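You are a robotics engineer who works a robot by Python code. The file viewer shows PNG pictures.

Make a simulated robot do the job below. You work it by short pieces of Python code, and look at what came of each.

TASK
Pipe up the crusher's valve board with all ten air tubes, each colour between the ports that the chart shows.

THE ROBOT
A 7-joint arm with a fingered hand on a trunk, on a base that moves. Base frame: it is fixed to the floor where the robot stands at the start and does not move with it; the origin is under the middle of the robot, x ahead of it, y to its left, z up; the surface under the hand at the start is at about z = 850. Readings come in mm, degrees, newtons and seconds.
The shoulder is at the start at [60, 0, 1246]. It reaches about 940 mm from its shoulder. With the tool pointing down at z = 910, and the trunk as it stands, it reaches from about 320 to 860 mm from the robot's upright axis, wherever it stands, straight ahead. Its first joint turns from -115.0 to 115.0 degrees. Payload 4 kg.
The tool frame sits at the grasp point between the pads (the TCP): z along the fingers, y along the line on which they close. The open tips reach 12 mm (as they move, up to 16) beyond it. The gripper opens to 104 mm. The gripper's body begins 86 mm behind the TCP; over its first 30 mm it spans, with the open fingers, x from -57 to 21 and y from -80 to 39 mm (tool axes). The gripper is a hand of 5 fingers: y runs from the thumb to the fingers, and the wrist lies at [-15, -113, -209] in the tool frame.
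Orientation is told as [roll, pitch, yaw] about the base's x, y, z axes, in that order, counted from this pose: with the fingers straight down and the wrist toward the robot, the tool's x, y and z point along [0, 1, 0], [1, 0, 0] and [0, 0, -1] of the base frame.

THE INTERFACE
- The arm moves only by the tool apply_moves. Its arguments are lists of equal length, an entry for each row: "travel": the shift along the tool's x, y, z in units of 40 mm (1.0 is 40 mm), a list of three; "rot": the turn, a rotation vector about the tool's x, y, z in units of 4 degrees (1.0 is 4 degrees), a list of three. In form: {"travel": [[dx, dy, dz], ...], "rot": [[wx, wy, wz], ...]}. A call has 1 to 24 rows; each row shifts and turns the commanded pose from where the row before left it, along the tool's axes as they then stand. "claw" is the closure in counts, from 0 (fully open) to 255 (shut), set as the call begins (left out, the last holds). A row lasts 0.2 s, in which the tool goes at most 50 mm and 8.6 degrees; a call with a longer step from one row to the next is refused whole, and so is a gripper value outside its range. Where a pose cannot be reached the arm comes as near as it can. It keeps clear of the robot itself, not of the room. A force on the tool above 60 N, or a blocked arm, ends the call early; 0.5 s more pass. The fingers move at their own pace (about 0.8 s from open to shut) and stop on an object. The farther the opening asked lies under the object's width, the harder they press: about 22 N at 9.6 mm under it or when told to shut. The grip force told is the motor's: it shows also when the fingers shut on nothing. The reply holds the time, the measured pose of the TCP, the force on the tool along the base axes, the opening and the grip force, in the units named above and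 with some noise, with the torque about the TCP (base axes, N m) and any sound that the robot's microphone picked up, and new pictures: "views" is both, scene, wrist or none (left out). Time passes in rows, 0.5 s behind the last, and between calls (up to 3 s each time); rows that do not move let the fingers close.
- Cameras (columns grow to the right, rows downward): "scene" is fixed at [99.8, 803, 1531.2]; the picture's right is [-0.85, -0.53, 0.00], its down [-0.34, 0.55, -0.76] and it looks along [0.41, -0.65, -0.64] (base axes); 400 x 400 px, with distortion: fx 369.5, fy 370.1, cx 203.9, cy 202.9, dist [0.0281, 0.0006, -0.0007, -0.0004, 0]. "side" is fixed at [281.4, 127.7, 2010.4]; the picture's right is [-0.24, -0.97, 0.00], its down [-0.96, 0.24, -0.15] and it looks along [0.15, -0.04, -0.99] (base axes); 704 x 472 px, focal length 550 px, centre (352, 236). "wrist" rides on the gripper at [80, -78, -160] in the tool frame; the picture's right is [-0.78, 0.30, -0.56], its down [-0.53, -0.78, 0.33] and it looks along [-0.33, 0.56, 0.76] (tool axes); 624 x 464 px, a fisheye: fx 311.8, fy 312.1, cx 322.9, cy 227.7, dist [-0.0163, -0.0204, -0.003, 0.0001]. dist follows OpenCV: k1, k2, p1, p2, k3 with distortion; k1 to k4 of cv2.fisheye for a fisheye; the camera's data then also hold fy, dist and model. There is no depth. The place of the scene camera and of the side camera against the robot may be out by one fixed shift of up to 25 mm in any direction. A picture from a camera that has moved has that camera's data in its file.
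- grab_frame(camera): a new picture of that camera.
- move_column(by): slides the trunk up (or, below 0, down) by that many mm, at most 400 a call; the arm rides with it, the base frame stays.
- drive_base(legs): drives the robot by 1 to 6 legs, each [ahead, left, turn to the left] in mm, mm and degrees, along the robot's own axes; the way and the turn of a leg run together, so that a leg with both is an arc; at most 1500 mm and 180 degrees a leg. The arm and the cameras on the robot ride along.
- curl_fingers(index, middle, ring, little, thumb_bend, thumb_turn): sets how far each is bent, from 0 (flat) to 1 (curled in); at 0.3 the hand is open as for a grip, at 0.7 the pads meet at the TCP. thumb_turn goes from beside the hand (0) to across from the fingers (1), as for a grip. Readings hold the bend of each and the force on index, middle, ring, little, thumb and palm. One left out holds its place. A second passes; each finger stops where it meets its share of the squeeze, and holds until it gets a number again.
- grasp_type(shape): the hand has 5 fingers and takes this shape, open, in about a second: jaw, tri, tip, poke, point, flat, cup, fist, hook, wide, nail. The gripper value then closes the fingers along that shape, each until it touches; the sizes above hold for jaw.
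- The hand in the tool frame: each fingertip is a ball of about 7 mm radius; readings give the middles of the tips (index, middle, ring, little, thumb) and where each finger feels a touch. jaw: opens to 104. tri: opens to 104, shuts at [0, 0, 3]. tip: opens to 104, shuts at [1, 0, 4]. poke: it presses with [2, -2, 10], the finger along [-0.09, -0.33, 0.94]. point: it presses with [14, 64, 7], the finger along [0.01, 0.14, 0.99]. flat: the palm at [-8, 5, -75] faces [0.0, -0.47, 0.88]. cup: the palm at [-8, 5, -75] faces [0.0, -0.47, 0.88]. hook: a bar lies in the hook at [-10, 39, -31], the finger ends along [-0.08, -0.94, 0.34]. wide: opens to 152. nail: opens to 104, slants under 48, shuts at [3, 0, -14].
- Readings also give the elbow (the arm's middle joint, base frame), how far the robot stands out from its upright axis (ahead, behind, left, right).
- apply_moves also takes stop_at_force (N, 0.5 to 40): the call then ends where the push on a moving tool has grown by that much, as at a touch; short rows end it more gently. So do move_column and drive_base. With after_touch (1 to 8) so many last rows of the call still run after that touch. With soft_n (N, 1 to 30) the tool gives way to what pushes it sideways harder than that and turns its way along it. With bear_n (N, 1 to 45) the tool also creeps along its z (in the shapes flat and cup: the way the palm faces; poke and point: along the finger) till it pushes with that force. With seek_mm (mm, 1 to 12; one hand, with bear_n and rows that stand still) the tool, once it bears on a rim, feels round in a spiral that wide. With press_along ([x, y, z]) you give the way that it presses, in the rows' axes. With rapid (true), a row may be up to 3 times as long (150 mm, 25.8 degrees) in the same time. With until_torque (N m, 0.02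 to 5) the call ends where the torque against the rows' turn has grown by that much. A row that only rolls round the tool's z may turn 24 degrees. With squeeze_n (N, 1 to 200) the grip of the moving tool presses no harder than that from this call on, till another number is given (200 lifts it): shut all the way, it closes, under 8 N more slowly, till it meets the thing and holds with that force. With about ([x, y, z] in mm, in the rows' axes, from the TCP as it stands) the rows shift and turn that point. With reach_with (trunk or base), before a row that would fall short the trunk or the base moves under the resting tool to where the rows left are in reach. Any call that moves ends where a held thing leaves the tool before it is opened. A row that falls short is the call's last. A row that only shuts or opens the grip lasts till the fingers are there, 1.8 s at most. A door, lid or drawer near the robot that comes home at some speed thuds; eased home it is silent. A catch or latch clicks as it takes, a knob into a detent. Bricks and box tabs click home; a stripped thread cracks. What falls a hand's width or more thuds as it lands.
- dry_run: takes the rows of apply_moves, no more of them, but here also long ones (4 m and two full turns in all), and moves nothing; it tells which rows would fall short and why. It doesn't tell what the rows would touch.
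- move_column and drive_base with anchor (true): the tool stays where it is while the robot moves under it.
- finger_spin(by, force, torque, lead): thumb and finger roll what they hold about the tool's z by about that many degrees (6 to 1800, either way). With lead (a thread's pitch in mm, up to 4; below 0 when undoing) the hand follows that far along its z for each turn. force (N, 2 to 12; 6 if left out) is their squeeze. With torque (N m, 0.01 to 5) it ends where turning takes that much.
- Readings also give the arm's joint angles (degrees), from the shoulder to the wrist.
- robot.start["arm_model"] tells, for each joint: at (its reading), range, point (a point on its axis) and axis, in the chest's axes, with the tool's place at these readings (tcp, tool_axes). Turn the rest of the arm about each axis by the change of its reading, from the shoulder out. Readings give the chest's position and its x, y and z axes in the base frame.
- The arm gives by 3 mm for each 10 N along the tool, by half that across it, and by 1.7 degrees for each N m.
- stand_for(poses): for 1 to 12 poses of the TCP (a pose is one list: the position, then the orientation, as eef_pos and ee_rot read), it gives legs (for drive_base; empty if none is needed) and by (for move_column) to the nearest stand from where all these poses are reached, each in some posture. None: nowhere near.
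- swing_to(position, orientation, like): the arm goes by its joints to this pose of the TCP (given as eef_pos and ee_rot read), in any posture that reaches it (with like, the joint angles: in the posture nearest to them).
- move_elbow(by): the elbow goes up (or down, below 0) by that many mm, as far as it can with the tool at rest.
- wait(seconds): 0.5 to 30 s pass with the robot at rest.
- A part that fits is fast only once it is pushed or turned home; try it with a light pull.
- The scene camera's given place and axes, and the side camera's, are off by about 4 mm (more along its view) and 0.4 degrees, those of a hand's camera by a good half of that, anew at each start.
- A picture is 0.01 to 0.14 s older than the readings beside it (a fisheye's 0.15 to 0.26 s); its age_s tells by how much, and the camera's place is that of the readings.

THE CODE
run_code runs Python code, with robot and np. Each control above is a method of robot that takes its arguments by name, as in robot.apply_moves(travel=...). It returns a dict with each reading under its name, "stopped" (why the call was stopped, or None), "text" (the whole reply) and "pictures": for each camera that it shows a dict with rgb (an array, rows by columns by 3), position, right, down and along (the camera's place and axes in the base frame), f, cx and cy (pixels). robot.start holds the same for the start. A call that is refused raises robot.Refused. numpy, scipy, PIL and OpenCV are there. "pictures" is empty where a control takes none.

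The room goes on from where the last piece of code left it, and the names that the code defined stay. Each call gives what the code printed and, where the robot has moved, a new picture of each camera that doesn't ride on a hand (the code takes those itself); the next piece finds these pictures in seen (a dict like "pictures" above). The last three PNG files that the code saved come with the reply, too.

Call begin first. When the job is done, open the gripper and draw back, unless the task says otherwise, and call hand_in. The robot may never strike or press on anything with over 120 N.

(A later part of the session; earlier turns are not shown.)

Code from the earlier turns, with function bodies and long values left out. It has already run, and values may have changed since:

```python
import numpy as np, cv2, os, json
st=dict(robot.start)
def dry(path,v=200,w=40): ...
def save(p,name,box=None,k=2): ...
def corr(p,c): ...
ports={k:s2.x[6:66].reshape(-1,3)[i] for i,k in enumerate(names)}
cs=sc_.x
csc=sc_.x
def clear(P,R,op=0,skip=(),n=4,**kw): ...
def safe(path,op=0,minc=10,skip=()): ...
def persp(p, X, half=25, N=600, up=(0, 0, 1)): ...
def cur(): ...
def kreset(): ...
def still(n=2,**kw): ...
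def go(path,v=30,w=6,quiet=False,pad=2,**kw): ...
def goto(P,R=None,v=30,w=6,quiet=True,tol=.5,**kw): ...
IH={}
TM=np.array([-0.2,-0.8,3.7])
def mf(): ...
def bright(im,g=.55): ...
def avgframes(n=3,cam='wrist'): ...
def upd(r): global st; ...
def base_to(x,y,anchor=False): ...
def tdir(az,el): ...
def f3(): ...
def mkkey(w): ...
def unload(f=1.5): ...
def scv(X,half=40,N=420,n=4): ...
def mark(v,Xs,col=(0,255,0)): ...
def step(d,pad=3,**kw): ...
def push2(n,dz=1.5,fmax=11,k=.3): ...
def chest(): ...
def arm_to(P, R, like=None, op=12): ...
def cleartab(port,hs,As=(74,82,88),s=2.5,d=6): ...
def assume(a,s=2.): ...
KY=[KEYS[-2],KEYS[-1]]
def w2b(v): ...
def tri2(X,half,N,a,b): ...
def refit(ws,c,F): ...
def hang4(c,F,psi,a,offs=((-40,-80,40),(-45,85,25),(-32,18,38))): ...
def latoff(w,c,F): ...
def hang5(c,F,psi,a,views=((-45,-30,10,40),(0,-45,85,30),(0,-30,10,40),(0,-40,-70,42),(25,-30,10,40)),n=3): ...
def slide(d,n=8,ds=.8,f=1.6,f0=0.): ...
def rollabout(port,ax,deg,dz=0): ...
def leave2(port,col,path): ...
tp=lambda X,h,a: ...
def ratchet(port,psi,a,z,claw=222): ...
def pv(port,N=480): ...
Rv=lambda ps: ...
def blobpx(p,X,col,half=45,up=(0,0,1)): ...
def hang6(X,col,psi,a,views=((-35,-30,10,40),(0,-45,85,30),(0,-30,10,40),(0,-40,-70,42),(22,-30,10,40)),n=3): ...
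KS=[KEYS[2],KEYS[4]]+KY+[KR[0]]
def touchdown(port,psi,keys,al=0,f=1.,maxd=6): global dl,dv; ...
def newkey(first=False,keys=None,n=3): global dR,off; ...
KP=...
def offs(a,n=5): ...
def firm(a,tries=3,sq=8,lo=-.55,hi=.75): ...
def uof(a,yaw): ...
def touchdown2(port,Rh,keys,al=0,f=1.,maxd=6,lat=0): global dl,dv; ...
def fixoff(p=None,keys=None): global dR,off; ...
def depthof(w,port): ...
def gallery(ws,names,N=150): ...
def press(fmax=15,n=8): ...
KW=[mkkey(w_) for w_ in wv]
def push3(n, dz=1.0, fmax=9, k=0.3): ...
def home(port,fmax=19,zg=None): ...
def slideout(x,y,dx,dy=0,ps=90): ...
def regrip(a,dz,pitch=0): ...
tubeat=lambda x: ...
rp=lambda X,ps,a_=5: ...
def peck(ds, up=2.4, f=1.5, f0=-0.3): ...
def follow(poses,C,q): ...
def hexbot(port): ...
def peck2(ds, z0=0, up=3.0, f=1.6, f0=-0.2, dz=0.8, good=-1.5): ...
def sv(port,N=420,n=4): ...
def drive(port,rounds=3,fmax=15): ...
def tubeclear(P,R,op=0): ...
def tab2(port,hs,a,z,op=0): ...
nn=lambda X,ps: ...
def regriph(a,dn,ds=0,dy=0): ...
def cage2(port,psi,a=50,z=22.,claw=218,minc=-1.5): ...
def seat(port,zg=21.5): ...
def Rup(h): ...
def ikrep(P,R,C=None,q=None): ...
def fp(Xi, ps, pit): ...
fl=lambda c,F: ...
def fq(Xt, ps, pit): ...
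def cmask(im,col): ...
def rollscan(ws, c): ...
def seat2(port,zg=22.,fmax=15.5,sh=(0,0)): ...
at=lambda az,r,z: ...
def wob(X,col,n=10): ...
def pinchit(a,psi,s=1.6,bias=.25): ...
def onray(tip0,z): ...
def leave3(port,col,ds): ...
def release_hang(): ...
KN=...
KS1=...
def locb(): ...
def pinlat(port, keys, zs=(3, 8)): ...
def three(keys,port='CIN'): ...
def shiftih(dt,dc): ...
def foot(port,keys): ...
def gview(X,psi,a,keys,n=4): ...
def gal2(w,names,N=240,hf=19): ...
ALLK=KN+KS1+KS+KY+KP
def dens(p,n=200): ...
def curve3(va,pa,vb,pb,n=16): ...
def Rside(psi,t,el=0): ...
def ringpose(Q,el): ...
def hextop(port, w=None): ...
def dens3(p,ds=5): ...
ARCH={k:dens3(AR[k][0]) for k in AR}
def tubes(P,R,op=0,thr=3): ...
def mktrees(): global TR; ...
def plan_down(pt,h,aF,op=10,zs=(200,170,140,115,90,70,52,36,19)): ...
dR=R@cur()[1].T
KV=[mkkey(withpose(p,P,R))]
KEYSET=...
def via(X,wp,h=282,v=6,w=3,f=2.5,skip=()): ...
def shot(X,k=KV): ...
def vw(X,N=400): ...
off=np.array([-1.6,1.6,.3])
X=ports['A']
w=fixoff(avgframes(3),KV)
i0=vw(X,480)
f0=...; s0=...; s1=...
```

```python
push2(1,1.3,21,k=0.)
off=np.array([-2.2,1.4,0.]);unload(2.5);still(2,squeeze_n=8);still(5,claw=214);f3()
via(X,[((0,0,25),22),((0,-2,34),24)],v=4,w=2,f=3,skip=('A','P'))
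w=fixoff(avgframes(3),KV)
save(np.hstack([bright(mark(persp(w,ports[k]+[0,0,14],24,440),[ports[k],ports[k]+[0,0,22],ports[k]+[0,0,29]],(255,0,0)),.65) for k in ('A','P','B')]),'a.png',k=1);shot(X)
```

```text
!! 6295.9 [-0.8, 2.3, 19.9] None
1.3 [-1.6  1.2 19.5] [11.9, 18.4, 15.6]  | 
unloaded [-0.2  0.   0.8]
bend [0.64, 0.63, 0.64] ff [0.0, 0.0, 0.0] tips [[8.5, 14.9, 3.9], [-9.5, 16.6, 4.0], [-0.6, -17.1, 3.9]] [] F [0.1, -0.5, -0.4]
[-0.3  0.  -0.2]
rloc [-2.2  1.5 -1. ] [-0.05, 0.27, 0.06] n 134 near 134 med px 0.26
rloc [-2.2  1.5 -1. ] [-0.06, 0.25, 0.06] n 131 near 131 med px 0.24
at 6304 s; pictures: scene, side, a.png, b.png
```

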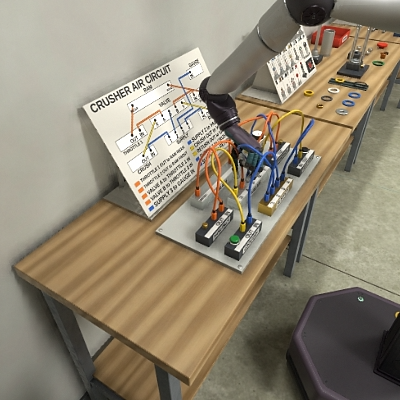

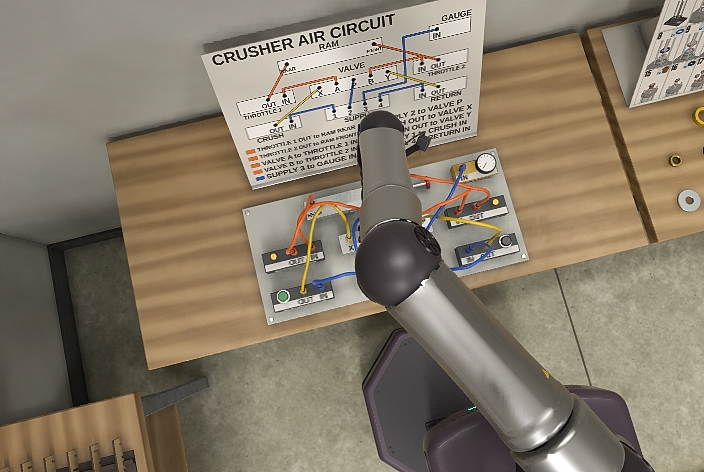

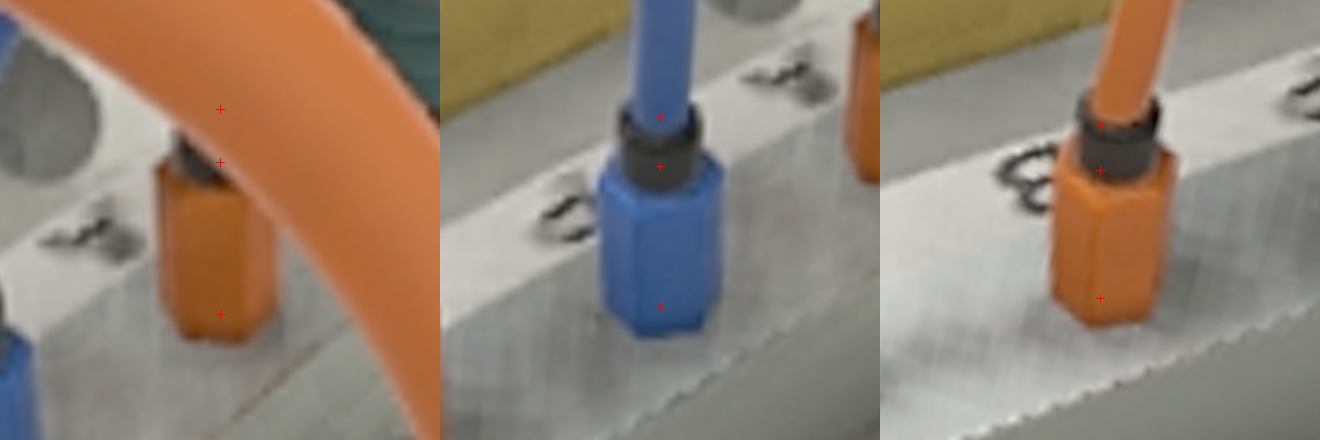

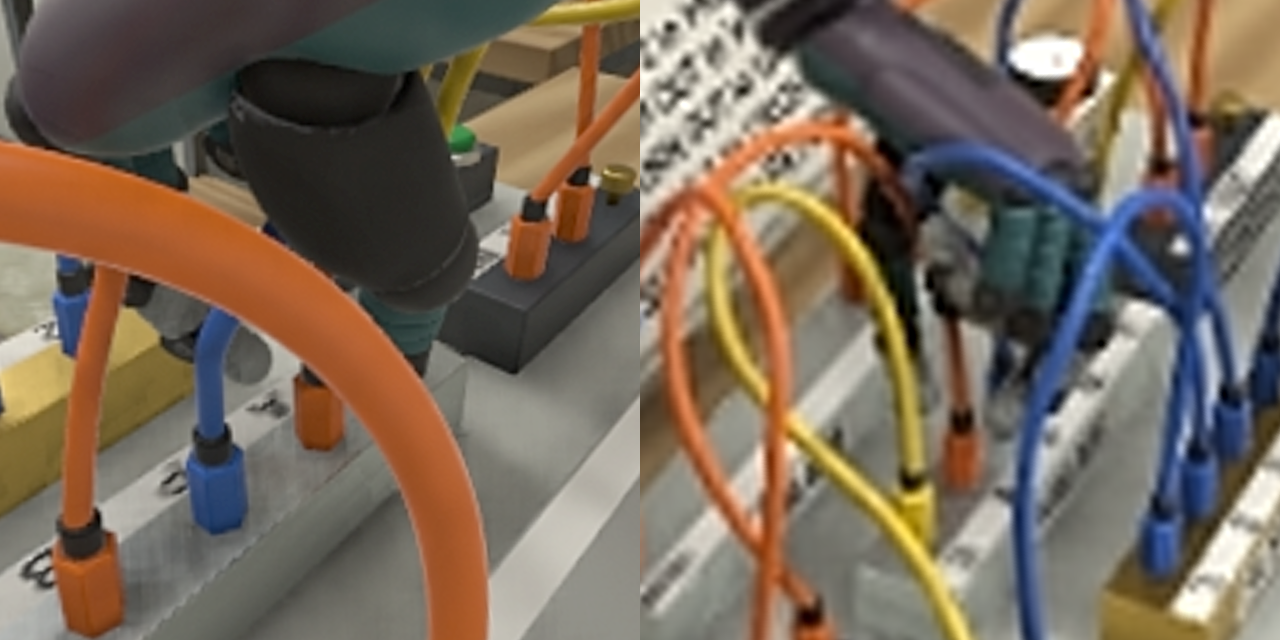

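```python
still(3,claw=204)
r=via(X,[((2,-13,44),16),((3,-26,58),10),((3,-42,76),5)],v=5,w=2,f=2.5,skip=('A','P'))
if r and not r['stopped']:
    r=via(X,[((-5,-48,100),5),((-12,-48,140),5),((-15,-48,215),5)],v=8,w=2,f=2.5)
shot(ports['B'])
```

```text
[-0.2  0.7 -0.3]
[ 0.1 -0.2 -0.3]
rloc [-0.3  2.5 -2. ] [-0.04, 0.5, 0.15] n 99 near 98 med px 0.44
at 6316 s; pictures: scene, side, b.png
```

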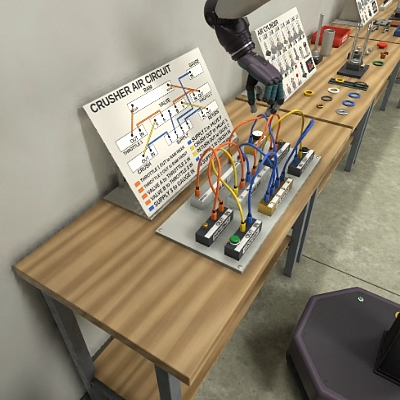

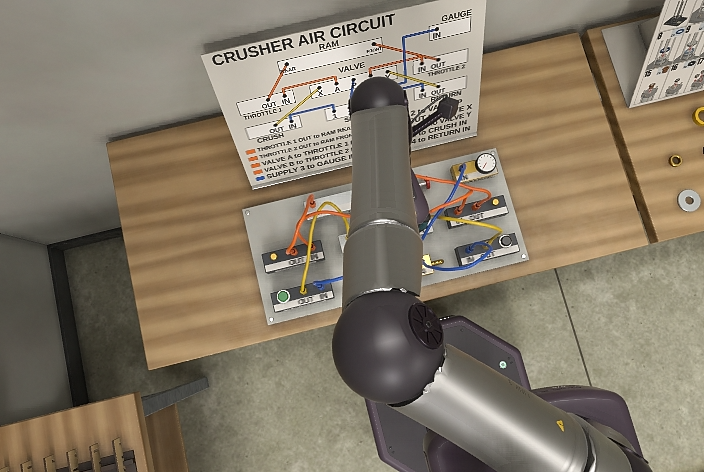

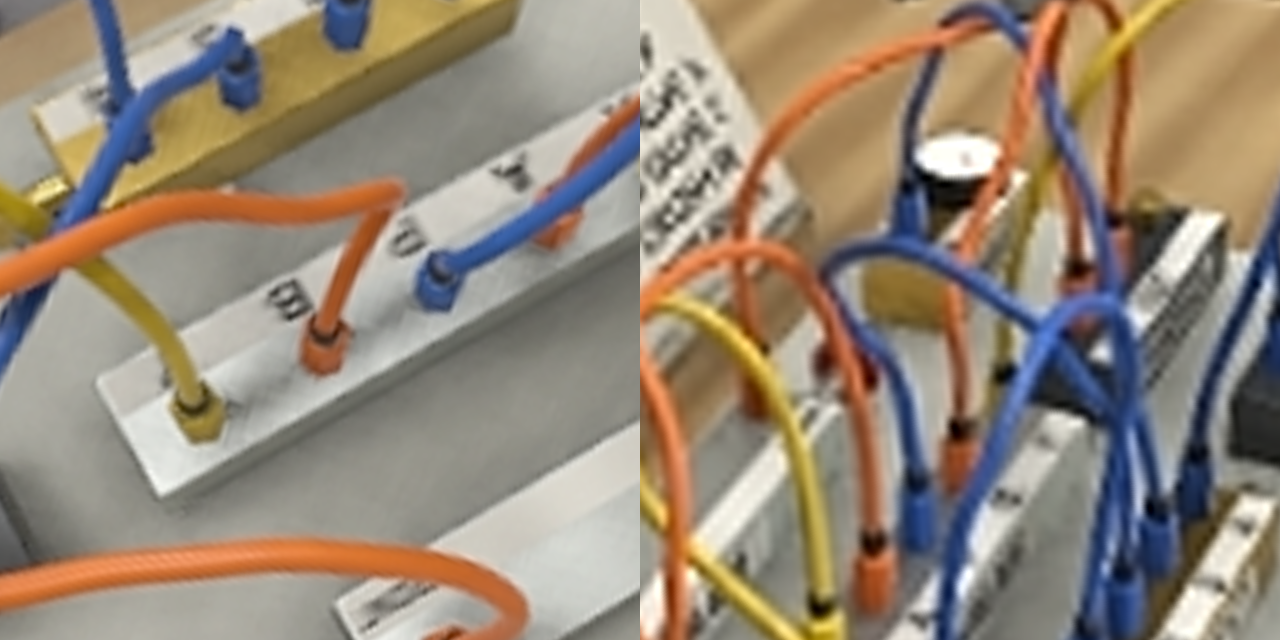

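```python
goto(cur()[0]+[-20,0,100],cur()[1],v=25)
base_to(-210,60)
print(cur()[0],arm_to(*rp([235,10,1130],80,70),like=[45,65,10,115,-90,-70,-80]))
upd(robot.move_column(by=1240-chest()[0][2]));kreset();still(2)
w3=gview([305,75,935],75,74,KN+KS1)
w4=gview([305,-5,935],80,74,ALLK)
rows=[]
if w3: rows.append(gal2(w3,['S1','S2','S3','A','P','B']))
if w4: rows.append(gal2(w4,['X','A','P','B','Y','REAR']))
save(np.vstack(rows),'a.png',k=1)
save(np.hstack([bright(persp(w_,np.array([456,0,975.]),120,700)['rgb'],.9) for w_ in (w3,w4)]),'b.png',k=1)
```

```text
base [-208.8, 61.0, 0.1] [241.6, 175.4, 1209.6]
q [54.0, 51.0, 16.0, 140.0, -67.0, -66.0, -92.0]
[ 241.5  175.6 1209.6] True
rloc [ 0.8 -0.1  0.2] [0.24, -0.16, 0.06] n 260 near 239 med px 0.10
cam [109.4  45.9 900.3]
rloc [-0.8  0.7 -0. ] [0.2, -0.0, -0.04] n 717 near 578 med px 0.31
cam [111.1 -49.8 900.3]
at 6336 s; pictures: scene, side, a.png, b.png
```

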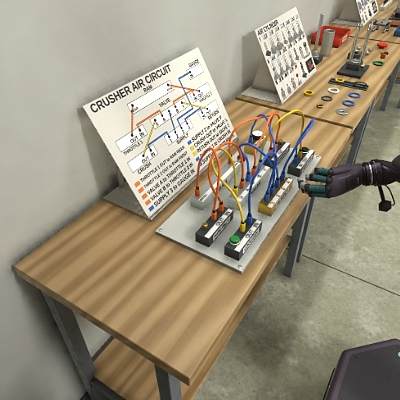

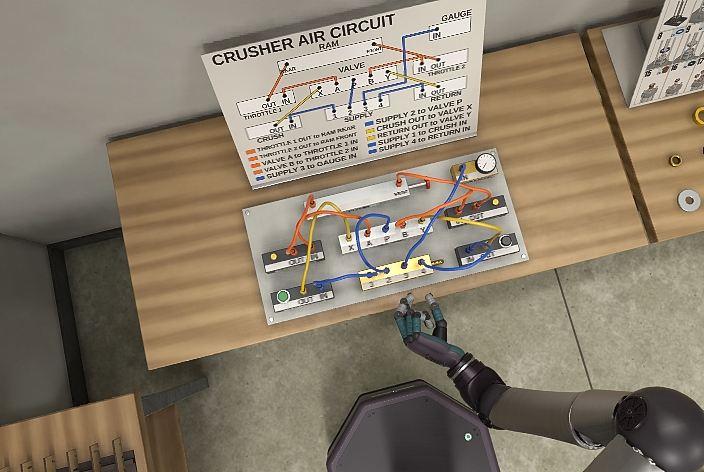

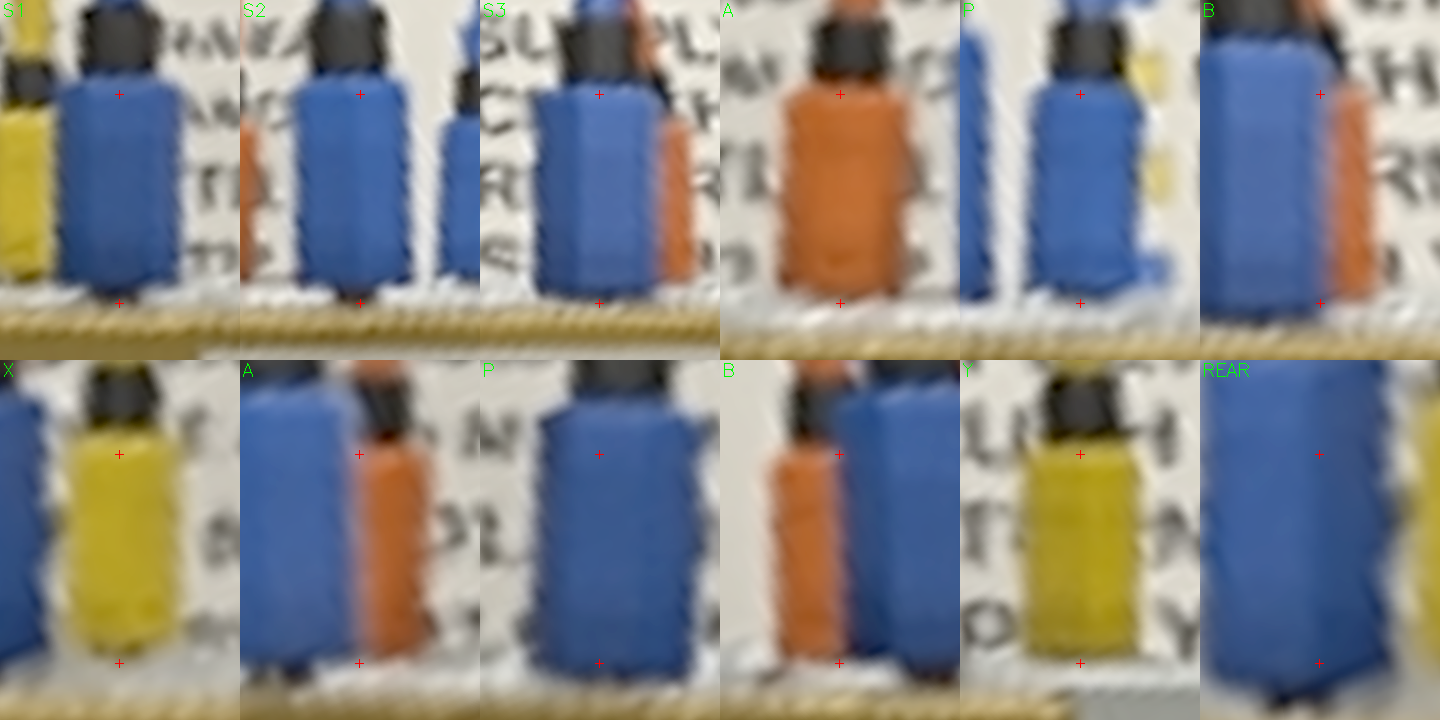

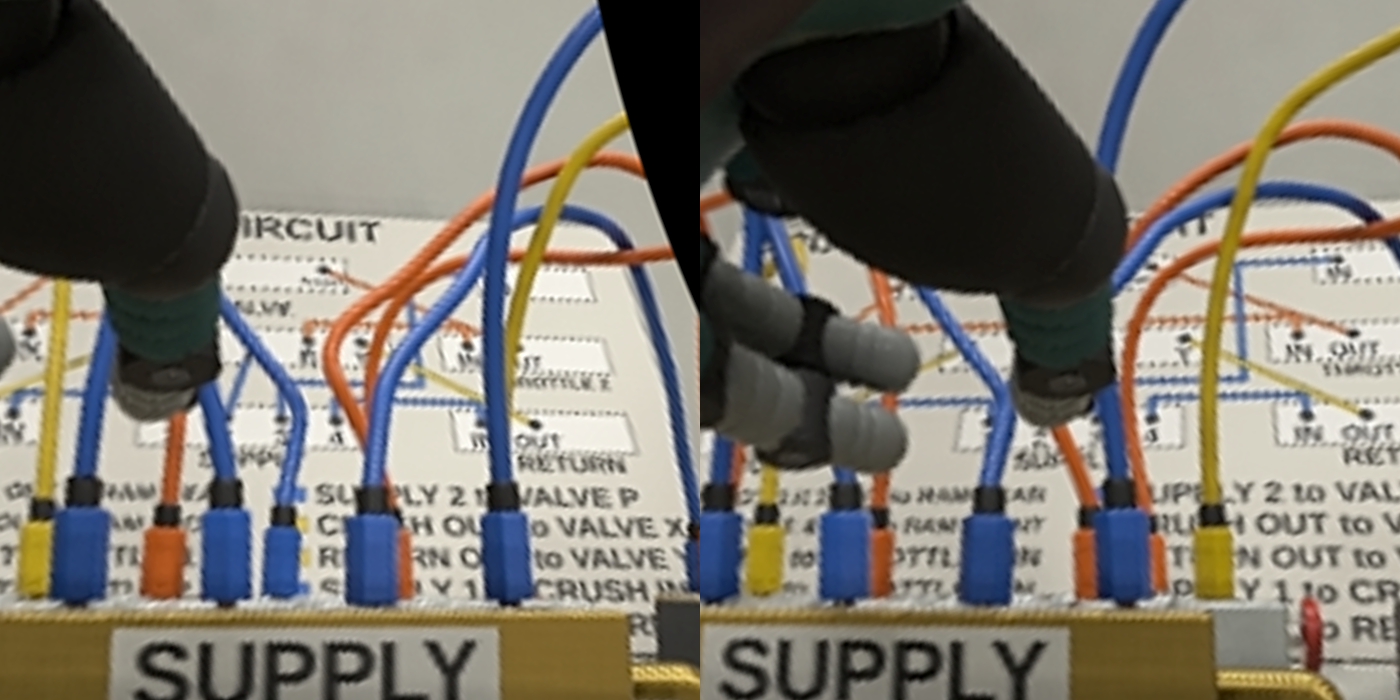

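```python
wF2=gview([250,-60,1090],75,70,ALLK)
a=corr(avgframes(6,'scene'),csc);b=corr(avgframes(6,'side'),cs);C0=np.array([450,-90,980.])
va=persp(a,C0,150,700);vb=persp(b,C0,150,700,up=(1,0,0));vf=persp(wF2,C0,150,700)
save(np.hstack([bright(vf['rgb'],.9),vb['rgb']]),'a.png',k=1);save(bright(va['rgb'],.9),'b.png',k=1)
```

```text
rloc [-0.3  0.2  0.2] [0.03, -0.12, -0.18] n 979 near 665 med px 0.24
cam [  51.4  -87.2 1068.8]
at 6339 s; pictures: scene, side, a.png, b.png
```

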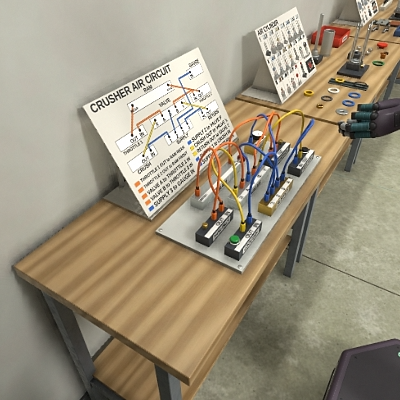

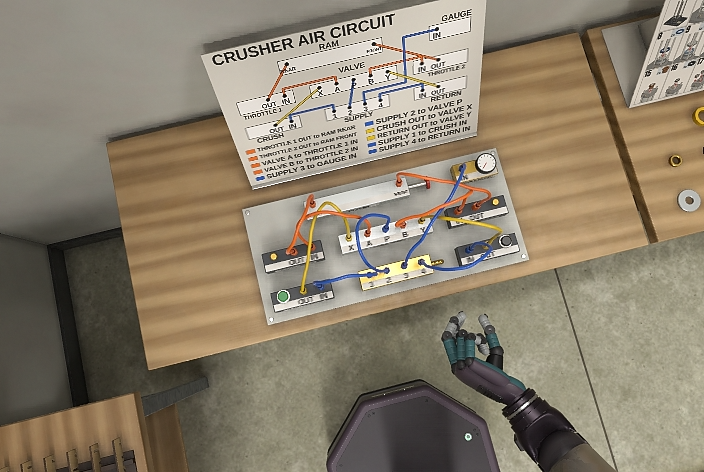

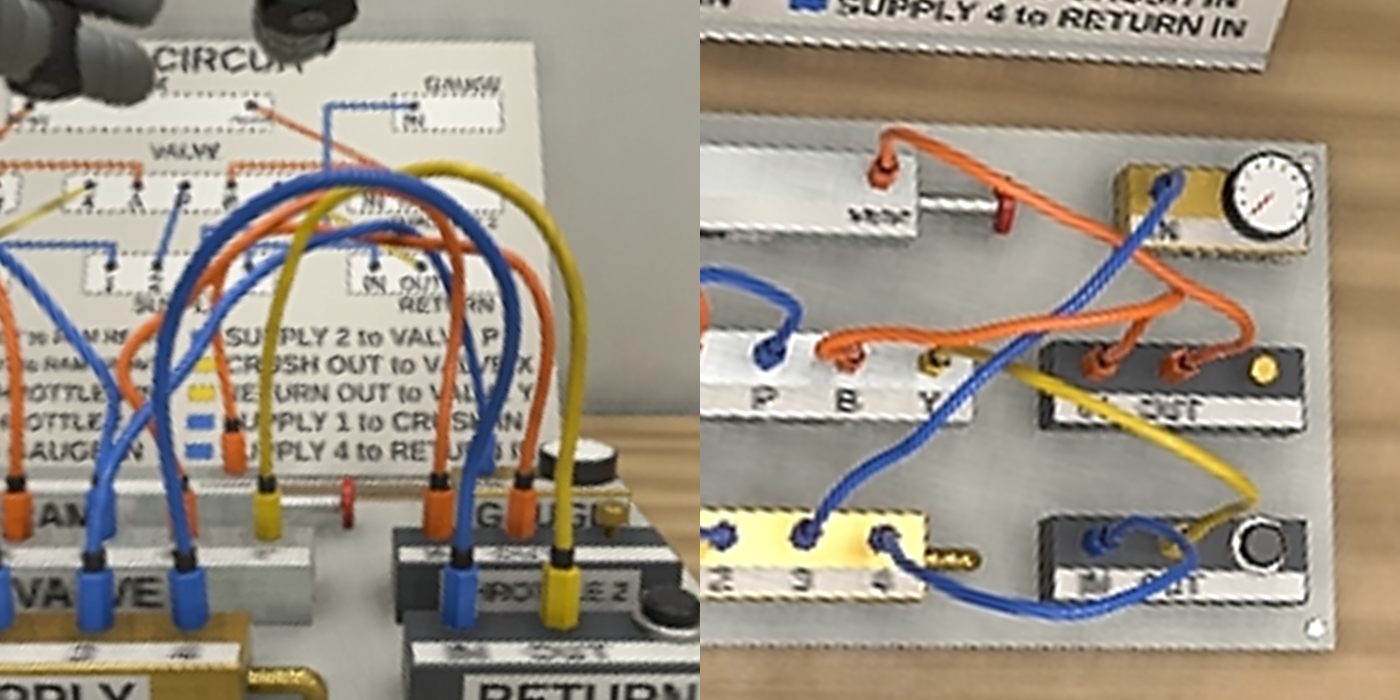

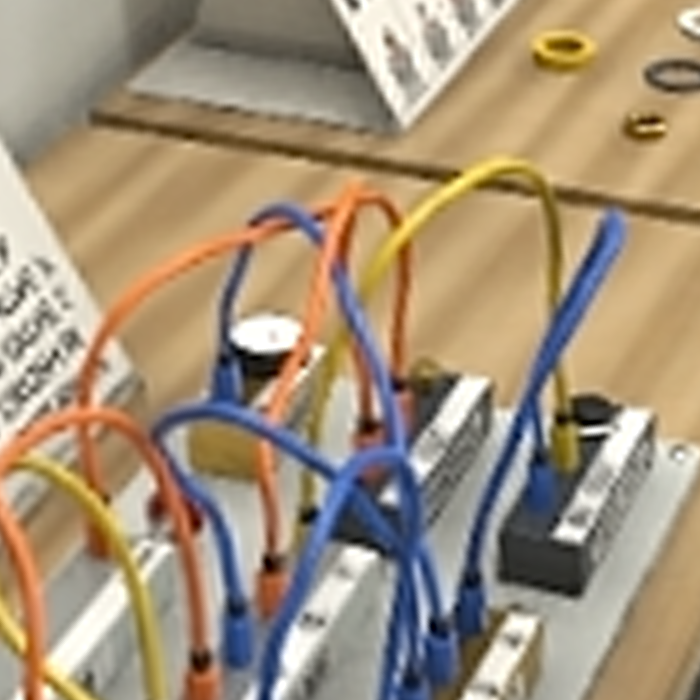

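```python
S_={'S4R':[(183,537),(205,568),(260,595),(350,613),(430,598),(485,570),(490,545),(455,522),(420,525),(402,538)],
'YR':[(236,355),(280,358),(350,390),(440,430),(520,470),(552,497),(530,518),(478,538)],
'FT2':[(183,165),(188,133),(250,155),(340,205),(440,265),(520,305),(550,332),(525,348),(482,362)],
'BT2':[(150,352),(122,348),(160,333),(240,338),(330,325),(420,312),(480,295),(445,320),(425,348),(402,360)],
'S3G':[(110,530),(140,485),(205,445),(270,385),(350,315),(420,255),(465,205),(480,178),(468,185)]}
F_={'S4R':[(187,555),(168,470),(163,360),(195,270),(260,205),(360,176),(450,205),(505,280),(510,350),(478,440),(461,553)],
'YR':[(267,482),(270,380),(288,260),(330,197),(420,166),(510,185),(562,250),(578,330),(570,450),(562,552)],
'FT2':[(234,425),(220,350),(218,280),(245,237),(300,225),(400,238),(500,250),(540,290),(545,380),(525,478)],
'BT2':[(185,480),(150,420),(122,378),(140,335),(200,285),(250,228),(320,198),(400,195),(445,230),(457,320),(441,478)],
'S3G':[(95,555),(105,470),(150,410),(200,340),(260,270),(330,238),(400,226),(445,280),(470,350),(485,420)]}
for k in S_:
    c1=curve3(vb,np.array(S_[k],float),vf,np.array(F_[k],float),16);print(k,c1.round().astype(int).tolist());ARCH[k]=dens3(c1)
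for pt in ('S1','S2','S4','COUT','RIN','ROUT','T1OUT','T1IN','X','T2IN','T2OUT','FRONT'):
    res=[]
    for h in range(60,310,10):
        for a_ in (25,35,45,55,65):
            P,R=tp(ports[pt]+[0,0,19],h,a_);c=clear(P,R,op=4,n=1,skip=(pt,))[0];t=tubes(P,R,4,6);res.append((round(sum(6-v[0] for v in t.values())+4*max(0,4-c[0])),h,a_,c,t))
    print(pt)
    for r in sorted(res,key=lambda r:r[0])[:4]: print('  ',r)
```

```text
S4R [[374, -29, 920], [365, -27, 951], [356, -28, 980], [351, -32, 1005], [342, -42, 1028], [339, -54, 1041], [336, -65, 1050], [335, -79, 1054], [337, -93, 1057], [341, -107, 1053], [347, -122, 1046], [355, -137, 1026], [367, -144, 998], [378, -138, 971], [379, -134, 944], [374, -129, 920]]
YR [[456, -52, 918], [450, -55, 950], [445, -59, 984], [435, -64, 1016], [426, -74, 1035], [419, -85, 1048], [413, -98, 1052], [406, -111, 1057], [400, -124, 1057], [394, -138, 1054], [387, -154, 1043], [385, -166, 1021], [383, -171, 996], [379, -169, 970], [377, -168, 942], [375, -165, 920]]
FT2 [[542, -27, 918], [547, -24, 946], [541, -22, 979], [530, -31, 1009], [520, -44, 1022], [511, -61, 1026], [502, -76, 1027], [494, -92, 1026], [485, -108, 1025], [477, -125, 1023], [470, -143, 1022], [462, -160, 1016], [457, -173, 996], [458, -176, 970], [457, -173, 943], [456, -167, 919]]
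BT2 [[456, -14, 918], [452, -5, 944], [449, 7, 970], [452, -6, 991], [450, -20, 1002], [448, -35, 1016], [448, -49, 1032], [450, -65, 1039], [452, -79, 1044], [454, -96, 1045], [459, -113, 1044], [467, -133, 1030], [467, -136, 1004], [467, -136, 974], [460, -134, 946], [456, -129, 919]]
S3G [[376, 4, 919], [382, 2, 938], [391, -3, 954], [399, -15, 969], [406, -26, 985], [418, -38, 999], [428, -48, 1010], [439, -61, 1019], [450, -72, 1023], [462, -86, 1027], [473, -98, 1028], [486, -112, 1029], [503, -128, 1012], [520, -144, 984], [532, -155, 955], [538, -161, 921]]
S1
   (0, 120, 55, (5.0, 'index', 'supply'), {})
   (0, 130, 55, (5.0, 'index', 'supply'), {})
   (0, 130, 65, (4.3, 'index', 'supply'), {'S1C': (6, 'mid', 922)})
   (0, 140, 55, (5.0, 'index', 'supply'), {})
S2
   (11, 190, 65, (1.8, 'mid', 'P_S1'), {'S2P': (5, 'mid', 921), 'S1C': (5, 'mid', 926)})
   (17, 80, 65, (3.7, 'cam', 'crush'), {'S2P': (2, 'cur', 974), 'S1C': (-6, 'cur', 971)})
   (19, 90, 65, (4.6, 'index', 'supply'), {'S2P': (1, 'cur', 974), 'S1C': (-8, 'cur', 956)})
   (19, 100, 65, (4.4, 'index', 'supply'), {'S2P': (0, 'cur', 974), 'S1C': (-7, 'cur', 971)})
S4
   (3, 220, 65, (4.0, 'index', 'supply'), {'S4R': (3, 'cur', 977)})
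   (4, 210, 65, (4.0, 'index', 'supply'), {'S4R': (2, 'cur', 977)})
   (5, 200, 65, (4.0, 'index', 'supply'), {'S4R': (1, 'cur', 977)})
   (14, 220, 55, (4.7, 'index', 'supply'), {'S4R': (-8, 'cur', 977)})
COUT
   (0, 90, 45, (7.3, 'index', 'crush'), {'XC': (6, 'mid', 923)})
   (0, 100, 45, (4.8, 'index', 'btn1'), {'XC': (6, 'mid', 923)})
   (1, 60, 65, (5.5, 'thumb', 'btn1'), {'XC': (5, 'mid', 927)})
   (1, 70, 55, (6.6, 'index', 'crush'), {'XC': (5, 'mid', 927)})
RIN
   (0, 170, 55, (5.0, 'index', 'ret'), {'S4R': (6, 'mid', 923)})
   (0, 180, 55, (5.0, 'index', 'ret'), {'S4R': (6, 'mid', 923)})
   (1, 110, 45, (5.9, 'index', 'ret'), {'S4R': (5, 'cur', 972)})
   (1, 120, 45, (5.9, 'index', 'ret'), {'S4R': (5, 'cur', 976)})
ROUT
   (0, 250, 55, (5.1, 'index', 'ret'), {'YR': (6, 'mid', 921)})
   (0, 260, 65, (4.4, 'index', 'ret'), {'YR': (6, 'mid', 921)})
   (0, 270, 65, (4.4, 'index', 'ret'), {'YR': (6, 'mid', 921)})
   (1, 220, 55, (5.1, 'index', 'ret'), {'YR': (5, 'mid', 921)})
T1OUT
   (0, 60, 55, (5.6, 'index', 't1'), {'T1R': (6, 'mid', 922)})
   (0, 70, 45, (6.7, 'index', 't1'), {})
   (0, 70, 55, (5.7, 'index', 't1'), {'T1R': (6, 'mid', 922)})
   (0, 80, 45, (6.6, 'index', 't1'), {})
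T1IN
   (15, 110, 65, (3.9, 'index', 'P_T1OUT'), {'AT1': (5, 'cur', 957), 'T1R': (-8, 'cur', 955)})
   (17, 100, 65, (4.8, 'index', 't1'), {'AT1': (3, 'cur', 960), 'T1R': (-8, 'cur', 955)})
   (20, 290, 45, (6.3, 'index', 't1'), {'XC': (-14, 'pal', 970)})
   (21, 80, 65, (5.0, 'index', 't1'), {'AT1': (-5, 'cur', 972), 'T1R': (-4, 'cur', 955)})
X
   (0, 140, 55, (4.8, 'index', 'valve'), {'XC': (6, 'mid', 979)})
   (0, 150, 55, (4.8, 'index', 'valve'), {})
   (8, 130, 45, (4.5, 'index', 'P_T1IN'), {'XC': (-2, 'cur', 975)})
   (13, 140, 45, (5.7, 'index', 'valve'), {'XC': (-1, 'cur', 975), 'S1C': (0, 'wri', 1038)})
T2IN
   (6, 280, 65, (4.1, 'index', 't2'), {'BT2': (5, 'mid', 920), 'FT2': (1, 'cur', 983)})
   (7, 260, 55, (4.8, 'index', 't2'), {'BT2': (5, 'cur', 973), 'FT2': (0, 'cur', 963)})
   (7, 270, 55, (4.8, 'index', 't2'), {'BT2': (3, 'cur', 973), 'FT2': (2, 'cur', 963)})
   (8, 140, 55, (4.8, 'index', 't2'), {'BT2': (6, 'mid', 920), 'S4R': (3, 'wri', 1034), 'YR': (1, 'pal', 1005)})
T2OUT
   (0, 230, 65, (4.1, 'index', 't2'), {'FT2': (6, 'mid', 919)})
   (0, 240, 65, (4.1, 'index', 't2'), {'FT2': (6, 'mid', 919)})
   (1, 250, 65, (4.1, 'index', 't2'), {'FT2': (5, 'mid', 919)})
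   (1, 260, 65, (4.1, 'index', 't2'), {'FT2': (5, 'mid', 919)})
FRONT
   (1, 260, 55, (4.7, 'index', 'ram'), {'FT2': (5, 'mid', 917)})
   (1, 270, 55, (4.7, 'index', 'ram'), {'FT2': (5, 'mid', 917)})
   (3, 260, 65, (4.0, 'index', 'ram'), {'S3G': (4, 'pal', 957), 'FT2': (5, 'mid', 917)})
   (5, 250, 55, (4.7, 'index', 'ram'), {'S3G': (2, 'pal', 975), 'FT2': (5, 'mid', 917)})
at 6339 s; pictures: none, as the robot has not moved
```

```python
def ppic(X,w,N=330):
    return bright(mark(persp(w,X+[0,0,14],22,N),[X,X+[0,0,22]],(255,0,0)),.65)
def approach(port,h,a_,keys,z=20.,back=(50,12),claw=210,minc=1,v=20):
    global KEYSET,off,dR
    X=ports[port];KEYSET=keys;n=-tdir(h,0)
    P0,R=tp(X-n*back[0]+[0,0,z+back[1]],h,a_);P1,_=tp(X-n*18+[0,0,z+2],h,a_);P2,_=tp(X+[0,0,z],h,a_)
    print([tubes(P_,R,8,2) for P_ in (P0,P1,P2)])
    if not safe([(P0,R),(P1,R),(P2,R)],op=8,minc=minc,skip=(port,)): return False
    still(2,claw=claw,squeeze_n=14);r=goto(P0,R,v=v,stop_at_force=3)
    if r['stopped']: return False
    still(2);off=np.zeros(3);dR=np.eye(3);w=fixoff(avgframes(3));KEYSET=keys+[mkkey(w)]
    r=go([(P1-off,dR.T@R),(P2-off,dR.T@R)],v=7,quiet=True,stop_at_force=2.5)
    if r['stopped']: return False
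    still(2);w=fixoff(avgframes(3));KEYSET=KEYSET+[mkkey(w)];g=cur()[0]+off+dR@cur()[1]@TM-X;print('grip',g,mf());IH['pics']=[ppic(X,w)];IH['g']=g;IH['off0']=off.copy();return True
def shove(port,z=20.,al=0.,fmax=16.):
    global off
    X=ports[port];n=cur()[1][:2,2];n=n/np.linalg.norm(n);g=cur()[0]+off+dR@cur()[1]@TM-X
    step(np.r_[n*al-g[:2],z-g[2]],pad=2);still(7,claw=255,squeeze_n=3);f3()
    if min(st['finger forces'][0],st['finger forces'][1])<.6: print('uneven grip');return False
    still(3,squeeze_n=10);still(2,squeeze_n=16);f3()
    if min(st['finger forces'][0],st['finger forces'][1])<2: print('finger off');return False
    f0=mf()[2];push2(9,1.3,max(f0,0)+fmax-1,k=0.);f3();unload(1.5);still(2,squeeze_n=9);still(4,claw=214);off=IH['off0'].copy()
    w=fixoff(avgframes(3));IH['pics'].append(ppic(X,w));save(np.hstack(IH['pics']),'a.png',k=1.2);return True
def backoff(ds=((14,4),(45,12),(110,40))):
    still(2,claw=208);p_,R_=cur();n=R_[:,2]*[1,1,0];n/=np.linalg.norm(n);path=[(p_-n*d[0]+[0,0,d[1]],R_) for d in ds]
    if dry(path).startswith('every'): r=go(path,v=9,quiet=True,stop_at_force=3);return not r['stopped']
    print(dry(path));return False
goto(*rp([260,90,980],70,60),v=30)
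if approach('S1',160,60,KS1+KN): print(shove('S1',20.5,al=.3))
```

```text
[{}, {}, {}]
rloc [0.1 0.7 0.5] [0.02, -0.01, 0.02] n 258 near 249 med px 0.12
rloc [-0.   0.9  0.6] [0.03, -0.01, 0.06] n 322 near 292 med px 0.10
grip [-0.3  0.5 19.9] [-0.3 -0.  -0.1]
bend [0.65, 0.69, 0.68] ff [3.1, 1.0, 3.9] tips [[9.1, 12.4, 5.3], [-9.6, 7.5, 3.9], [0.1, -11.7, 2.9]] ['touch: [[7.9, 7.3, 6.9], [-5.8, 3.7, 1.3], -, -, [1.5, -6.9, 1.9]]'] F [-0.7, -0.5, -0.2]
bend [0.65, 0.7, 0.68] ff [10.1, 5.3, 15.3] tips [[9.1, 11.8, 5.1], [-8.9, 7.4, 3.5], [0.5, -9.8, 2.9]] ['touch: [[8.0, 8.0, 4.8], [-6.7, 3.5, -0.1], -, -, [1.1, -5.5, -0.1]]'] F [0.0, 0.6, -0.8]
1.3 [ 0.7 -0.8  1.7] [9.7, 5.3, 15.5]  | 2.6 [ 1.1 -0.9  4.8] [9.8, 5.9, 15.5]  | 3.9 [ 0.6 -1.   7.2] [8.8, 7.2, 15.7]  | 5.2 [ 0.3 -0.2 10.3] [9.2, 8.1, 15.7]  | 6.5 [ 0.6  0.  12. ] [8.6, 9.6, 15.7]  | 7.8 [ 0.7  0.  12.8] [9.0, 9.9, 15.6]  | 9.1 [ 0.9 -0.1 14.3] [9.2, 10.8, 15.9]  | 10.4 [ 1.1 -0.1 16.8] [9.4, 12.5, 16.1]  | 
bend [0.67, 0.7, 0.68] ff [9.4, 12.5, 16.1] tips [[8.9, 10.5, 3.6], [-8.9, 7.4, 3.5], [-2.5, -9.4, 1.7]] ['touch: [[8.1, 7.9, 4.7], [-7.2, 4.0, 2.2], -, -, [-1.0, -5.6, 1.2]]'] F [1.2, 1.0, 17.4]
unloaded [ 1.5 -1.6 -0.2]
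rloc [-0.   1.6 -0.1] [0.08, 0.06, -0.01] n 448 near 345 med px 0.10
True
at 6369 s; pictures: scene, side, a.png
```

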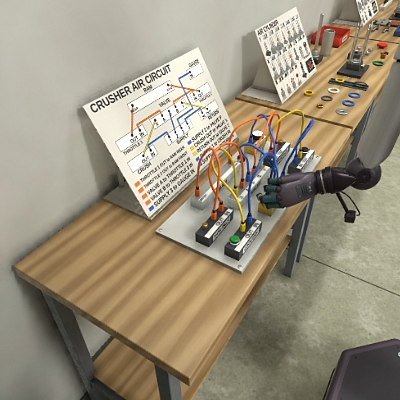

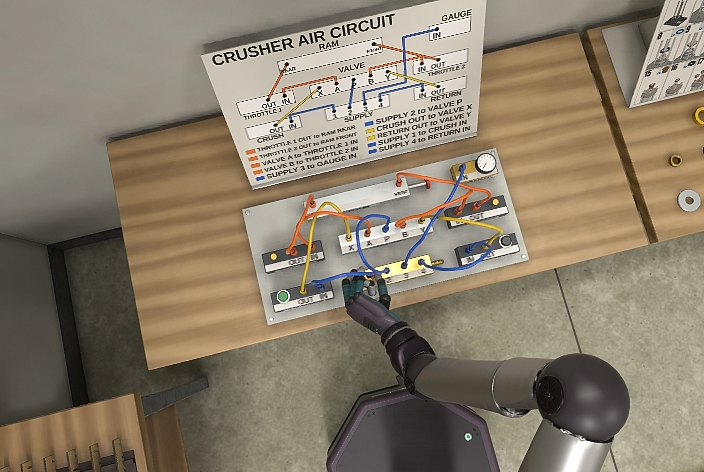

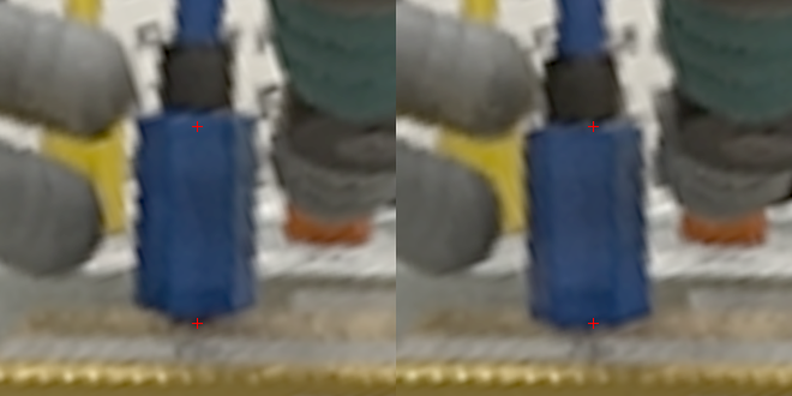

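```python
backoff(((14,4),(45,12),(80,25)))
for h in (175,180,185,190,195):
    P,R=tp(ports['S2']+[0,0,20],h,65);print(h,clear(P,R,op=4,n=3,skip=('S2',)),tubes(P,R,4,4))
if approach('S2',186,65,KS1+KP+KS,claw=216,minc=-2): print(shove('S2',20.5,al=.3))
```

```text
175 [(-4.6, 'mid', 'P_S1'), (2.6, 'index', 'P_S1'), (5.2, 'index', 'supply')] {'S1C': (-2, 'mid', 926)}
180 [(-2.5, 'mid', 'P_S1'), (4.8, 'index', 'P_S1'), (5.2, 'index', 'supply')] {'S1C': (0, 'mid', 926)}
185 [(-0.2, 'mid', 'P_S1'), (4.3, 'thumb', 'P_S3'), (5.2, 'index', 'supply')] {'S1C': (2, 'mid', 926)}
190 [(1.8, 'mid', 'P_S1'), (2.4, 'thumb', 'P_S3'), (5.2, 'index', 'supply')] {}
195 [(0.4, 'thumb', 'P_S3'), (3.8, 'mid', 'P_S1'), (5.2, 'index', 'supply')] {}
[{}, {}, {'S1C': (2, 'mid', 926)}]
rloc [-0.7  1.1 -0.2] [0.09, 0.11, 0.04] n 435 near 290 med px 0.34
rloc [-1.1  0.8 -0.3] [0.36, -0.07, 0.09] n 426 near 285 med px 0.35
grip [-0.7 -0.2 19.7] [-0.6 -0.5  0.2]
bend [0.65, 0.67, 0.68] ff [3.5, 1.8, 4.4] tips [[9.8, 12.0, 4.9], [-8.7, 9.8, 4.3], [0.8, -12.5, 4.3]] ['touch: [[7.9, 7.0, 6.5], [-7.3, 6.2, 0.3], -, -, [0.1, -5.7, 3.2]]'] F [-0.1, -0.3, 0.8]
bend [0.66, 0.69, 0.69] ff [9.0, 5.9, 15.9] tips [[8.3, 10.9, 4.5], [-8.8, 8.9, 4.4], [-0.1, -10.9, 3.7]] ['touch: [[7.0, 7.2, 5.5], [-7.8, 4.4, 1.5], -, -, [0.1, -5.6, 3.3]]'] F [-0.2, -0.2, -0.5]
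1.3 [-0.6  0.8  0.4] [9.8, 6.2, 15.9]  | 2.6 [-0.7  1.1  3.9] [10.1, 6.6, 15.6]  | 3.9 [-1.2  1.4  6.3] [10.2, 7.0, 15.8]  | 5.2 [-1.2  1.3  7.8] [10.2, 7.2, 15.8]  | 6.5 [-0.7  1.3  9.7] [9.9, 8.0, 15.9]  | 7.8 [-0.8  1.4 10.9] [10.3, 8.5, 15.2]  | 9.1 [-0.9  0.9 12.6] [9.9, 9.2, 15.7]  | 10.4 [-0.9  0.7 14.5] [10.1, 10.2, 15.9]  | 11.7 [-1.1  0.6 16.6] [10.5, 11.3, 15.7]  | 
bend [0.67, 0.69, 0.69] ff [10.5, 11.3, 15.7] tips [[8.9, 10.3, 4.4], [-8.8, 8.9, 4.4], [-3.1, -10.9, 3.9]] ['touch: [[8.3, 6.8, 5.7], [-6.7, 5.7, 3.3], -, -, [-1.1, -5.9, 0.0]]'] F [-1.3, 1.4, 16.4]
unloaded [-0.1  1.1  1.2]
rloc [-1.5  1.1 -0.1] [0.07, -0.14, 0.08] n 510 near 309 med px 0.28
True
at 6400 s; pictures: scene, side, a.png
```

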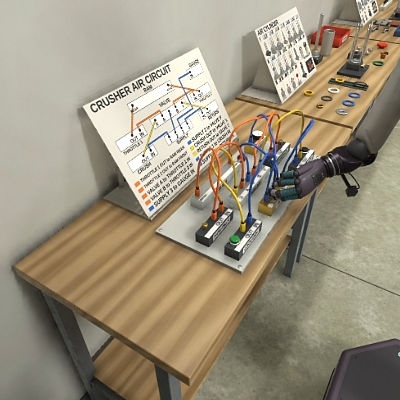

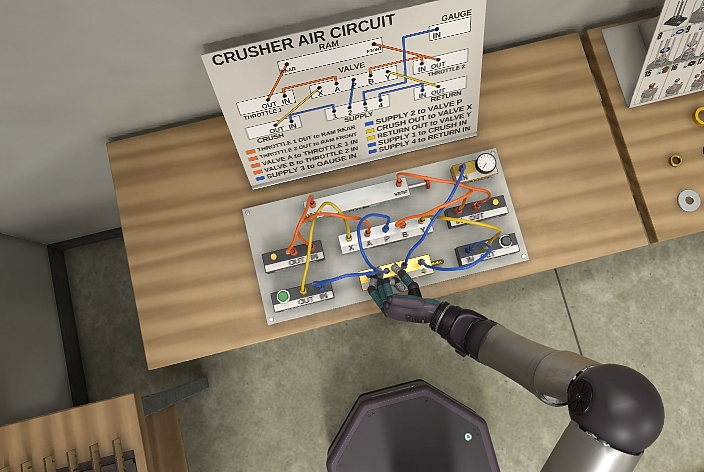

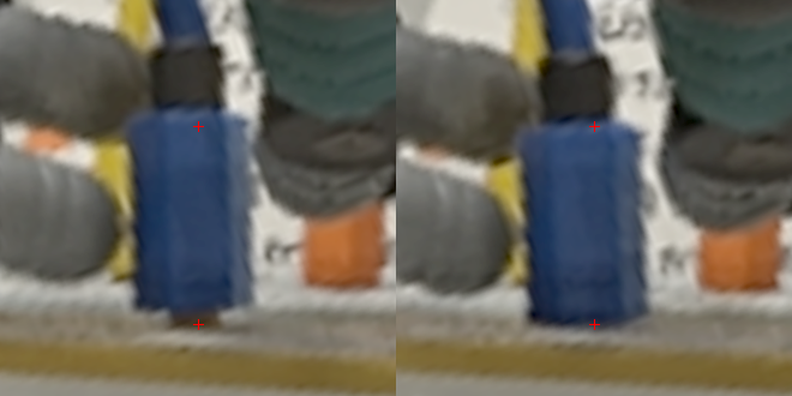

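```python
backoff(((14,2),(45,8),(110,30)))
base_to(-210,-80)
print(np.round(st['joint angles']),cur()[0])
RK=KS+KY+KP+KW
if approach('S4',203,65,RK+KS1,claw=214,minc=0): print(shove('S4',20.5,al=.3))
```

```text
base [-207.2, -80.7, 0.3] [261.2, -111.4, 941.9]
[ 44.  65.   9. 120. -83. -63. -81.] [ 261.2 -111.4  941.9]
[{}, {}, {'S4R': (0, 'cur', 977)}]
rloc [-0.8  0.7 -0.5] [0.2, 0.15, 0.14] n 684 near 485 med px 0.23
rloc [-0.7  1.7  0.7] [0.2, -0.18, 0.24] n 739 near 514 med px 0.25
grip [ 0.  1. 21.] [0.4 0.4 0.4]
bend [0.65, 0.68, 0.66] ff [3.9, 1.3, 3.0] tips [[8.5, 12.1, 5.1], [-9.1, 8.4, 4.9], [-0.3, -13.0, 2.9]] ['touch: [[8.8, 7.6, 4.9], [-6.6, 4.1, 2.0], -, -, [-0.8, -7.5, 4.3]]'] F [-2.7, 0.5, 0.8]
bend [0.65, 0.69, 0.67] ff [9.8, 7.2, 14.9] tips [[10.4, 10.8, 4.8], [-8.2, 8.3, 4.1], [-0.1, -11.0, 3.6]] ['touch: [[9.1, 6.6, 5.1], [-5.6, 4.8, 2.7], -, -, [-0.3, -6.1, 4.0]]'] F [-1.6, 1.7, 1.6]
1.3 [-2.   1.5  4.3] [10.0, 8.3, 15.8]  | 2.6 [-1.9  1.9  7. ] [9.9, 9.8, 16.1]  | 3.9 [-2.9  2.2  9. ] [10.0, 10.4, 15.9]  | 5.2 [-2.2  2.6  9.8] [10.1, 10.6, 15.9]  | 6.5 [-2.7  2.5 11.5] [10.2, 11.4, 16.2]  | 7.8 [-1.5  3.2 13.7] [10.3, 12.5, 16.3]  | 9.1 [-1.   2.5 16. ] [10.1, 13.3, 16.9]  | 
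bend [0.66, 0.69, 0.67] ff [10.1, 13.3, 16.9] tips [[8.6, 11.1, 4.5], [-8.2, 8.3, 4.1], [-0.8, -10.8, 2.4]] ['touch: [[8.9, 6.4, 5.2], [-6.1, 4.5, 4.1], -, -, [-1.0, -6.0, 4.5]]'] F [-0.9, 1.8, 16.8]
unloaded [-0.9  2.6  0.9]
rloc [-0.5  0.4 -0.8] [0.06, -0.02, 0.19] n 820 near 557 med px 0.24
True
at 6432 s; pictures: scene, side, a.png
```

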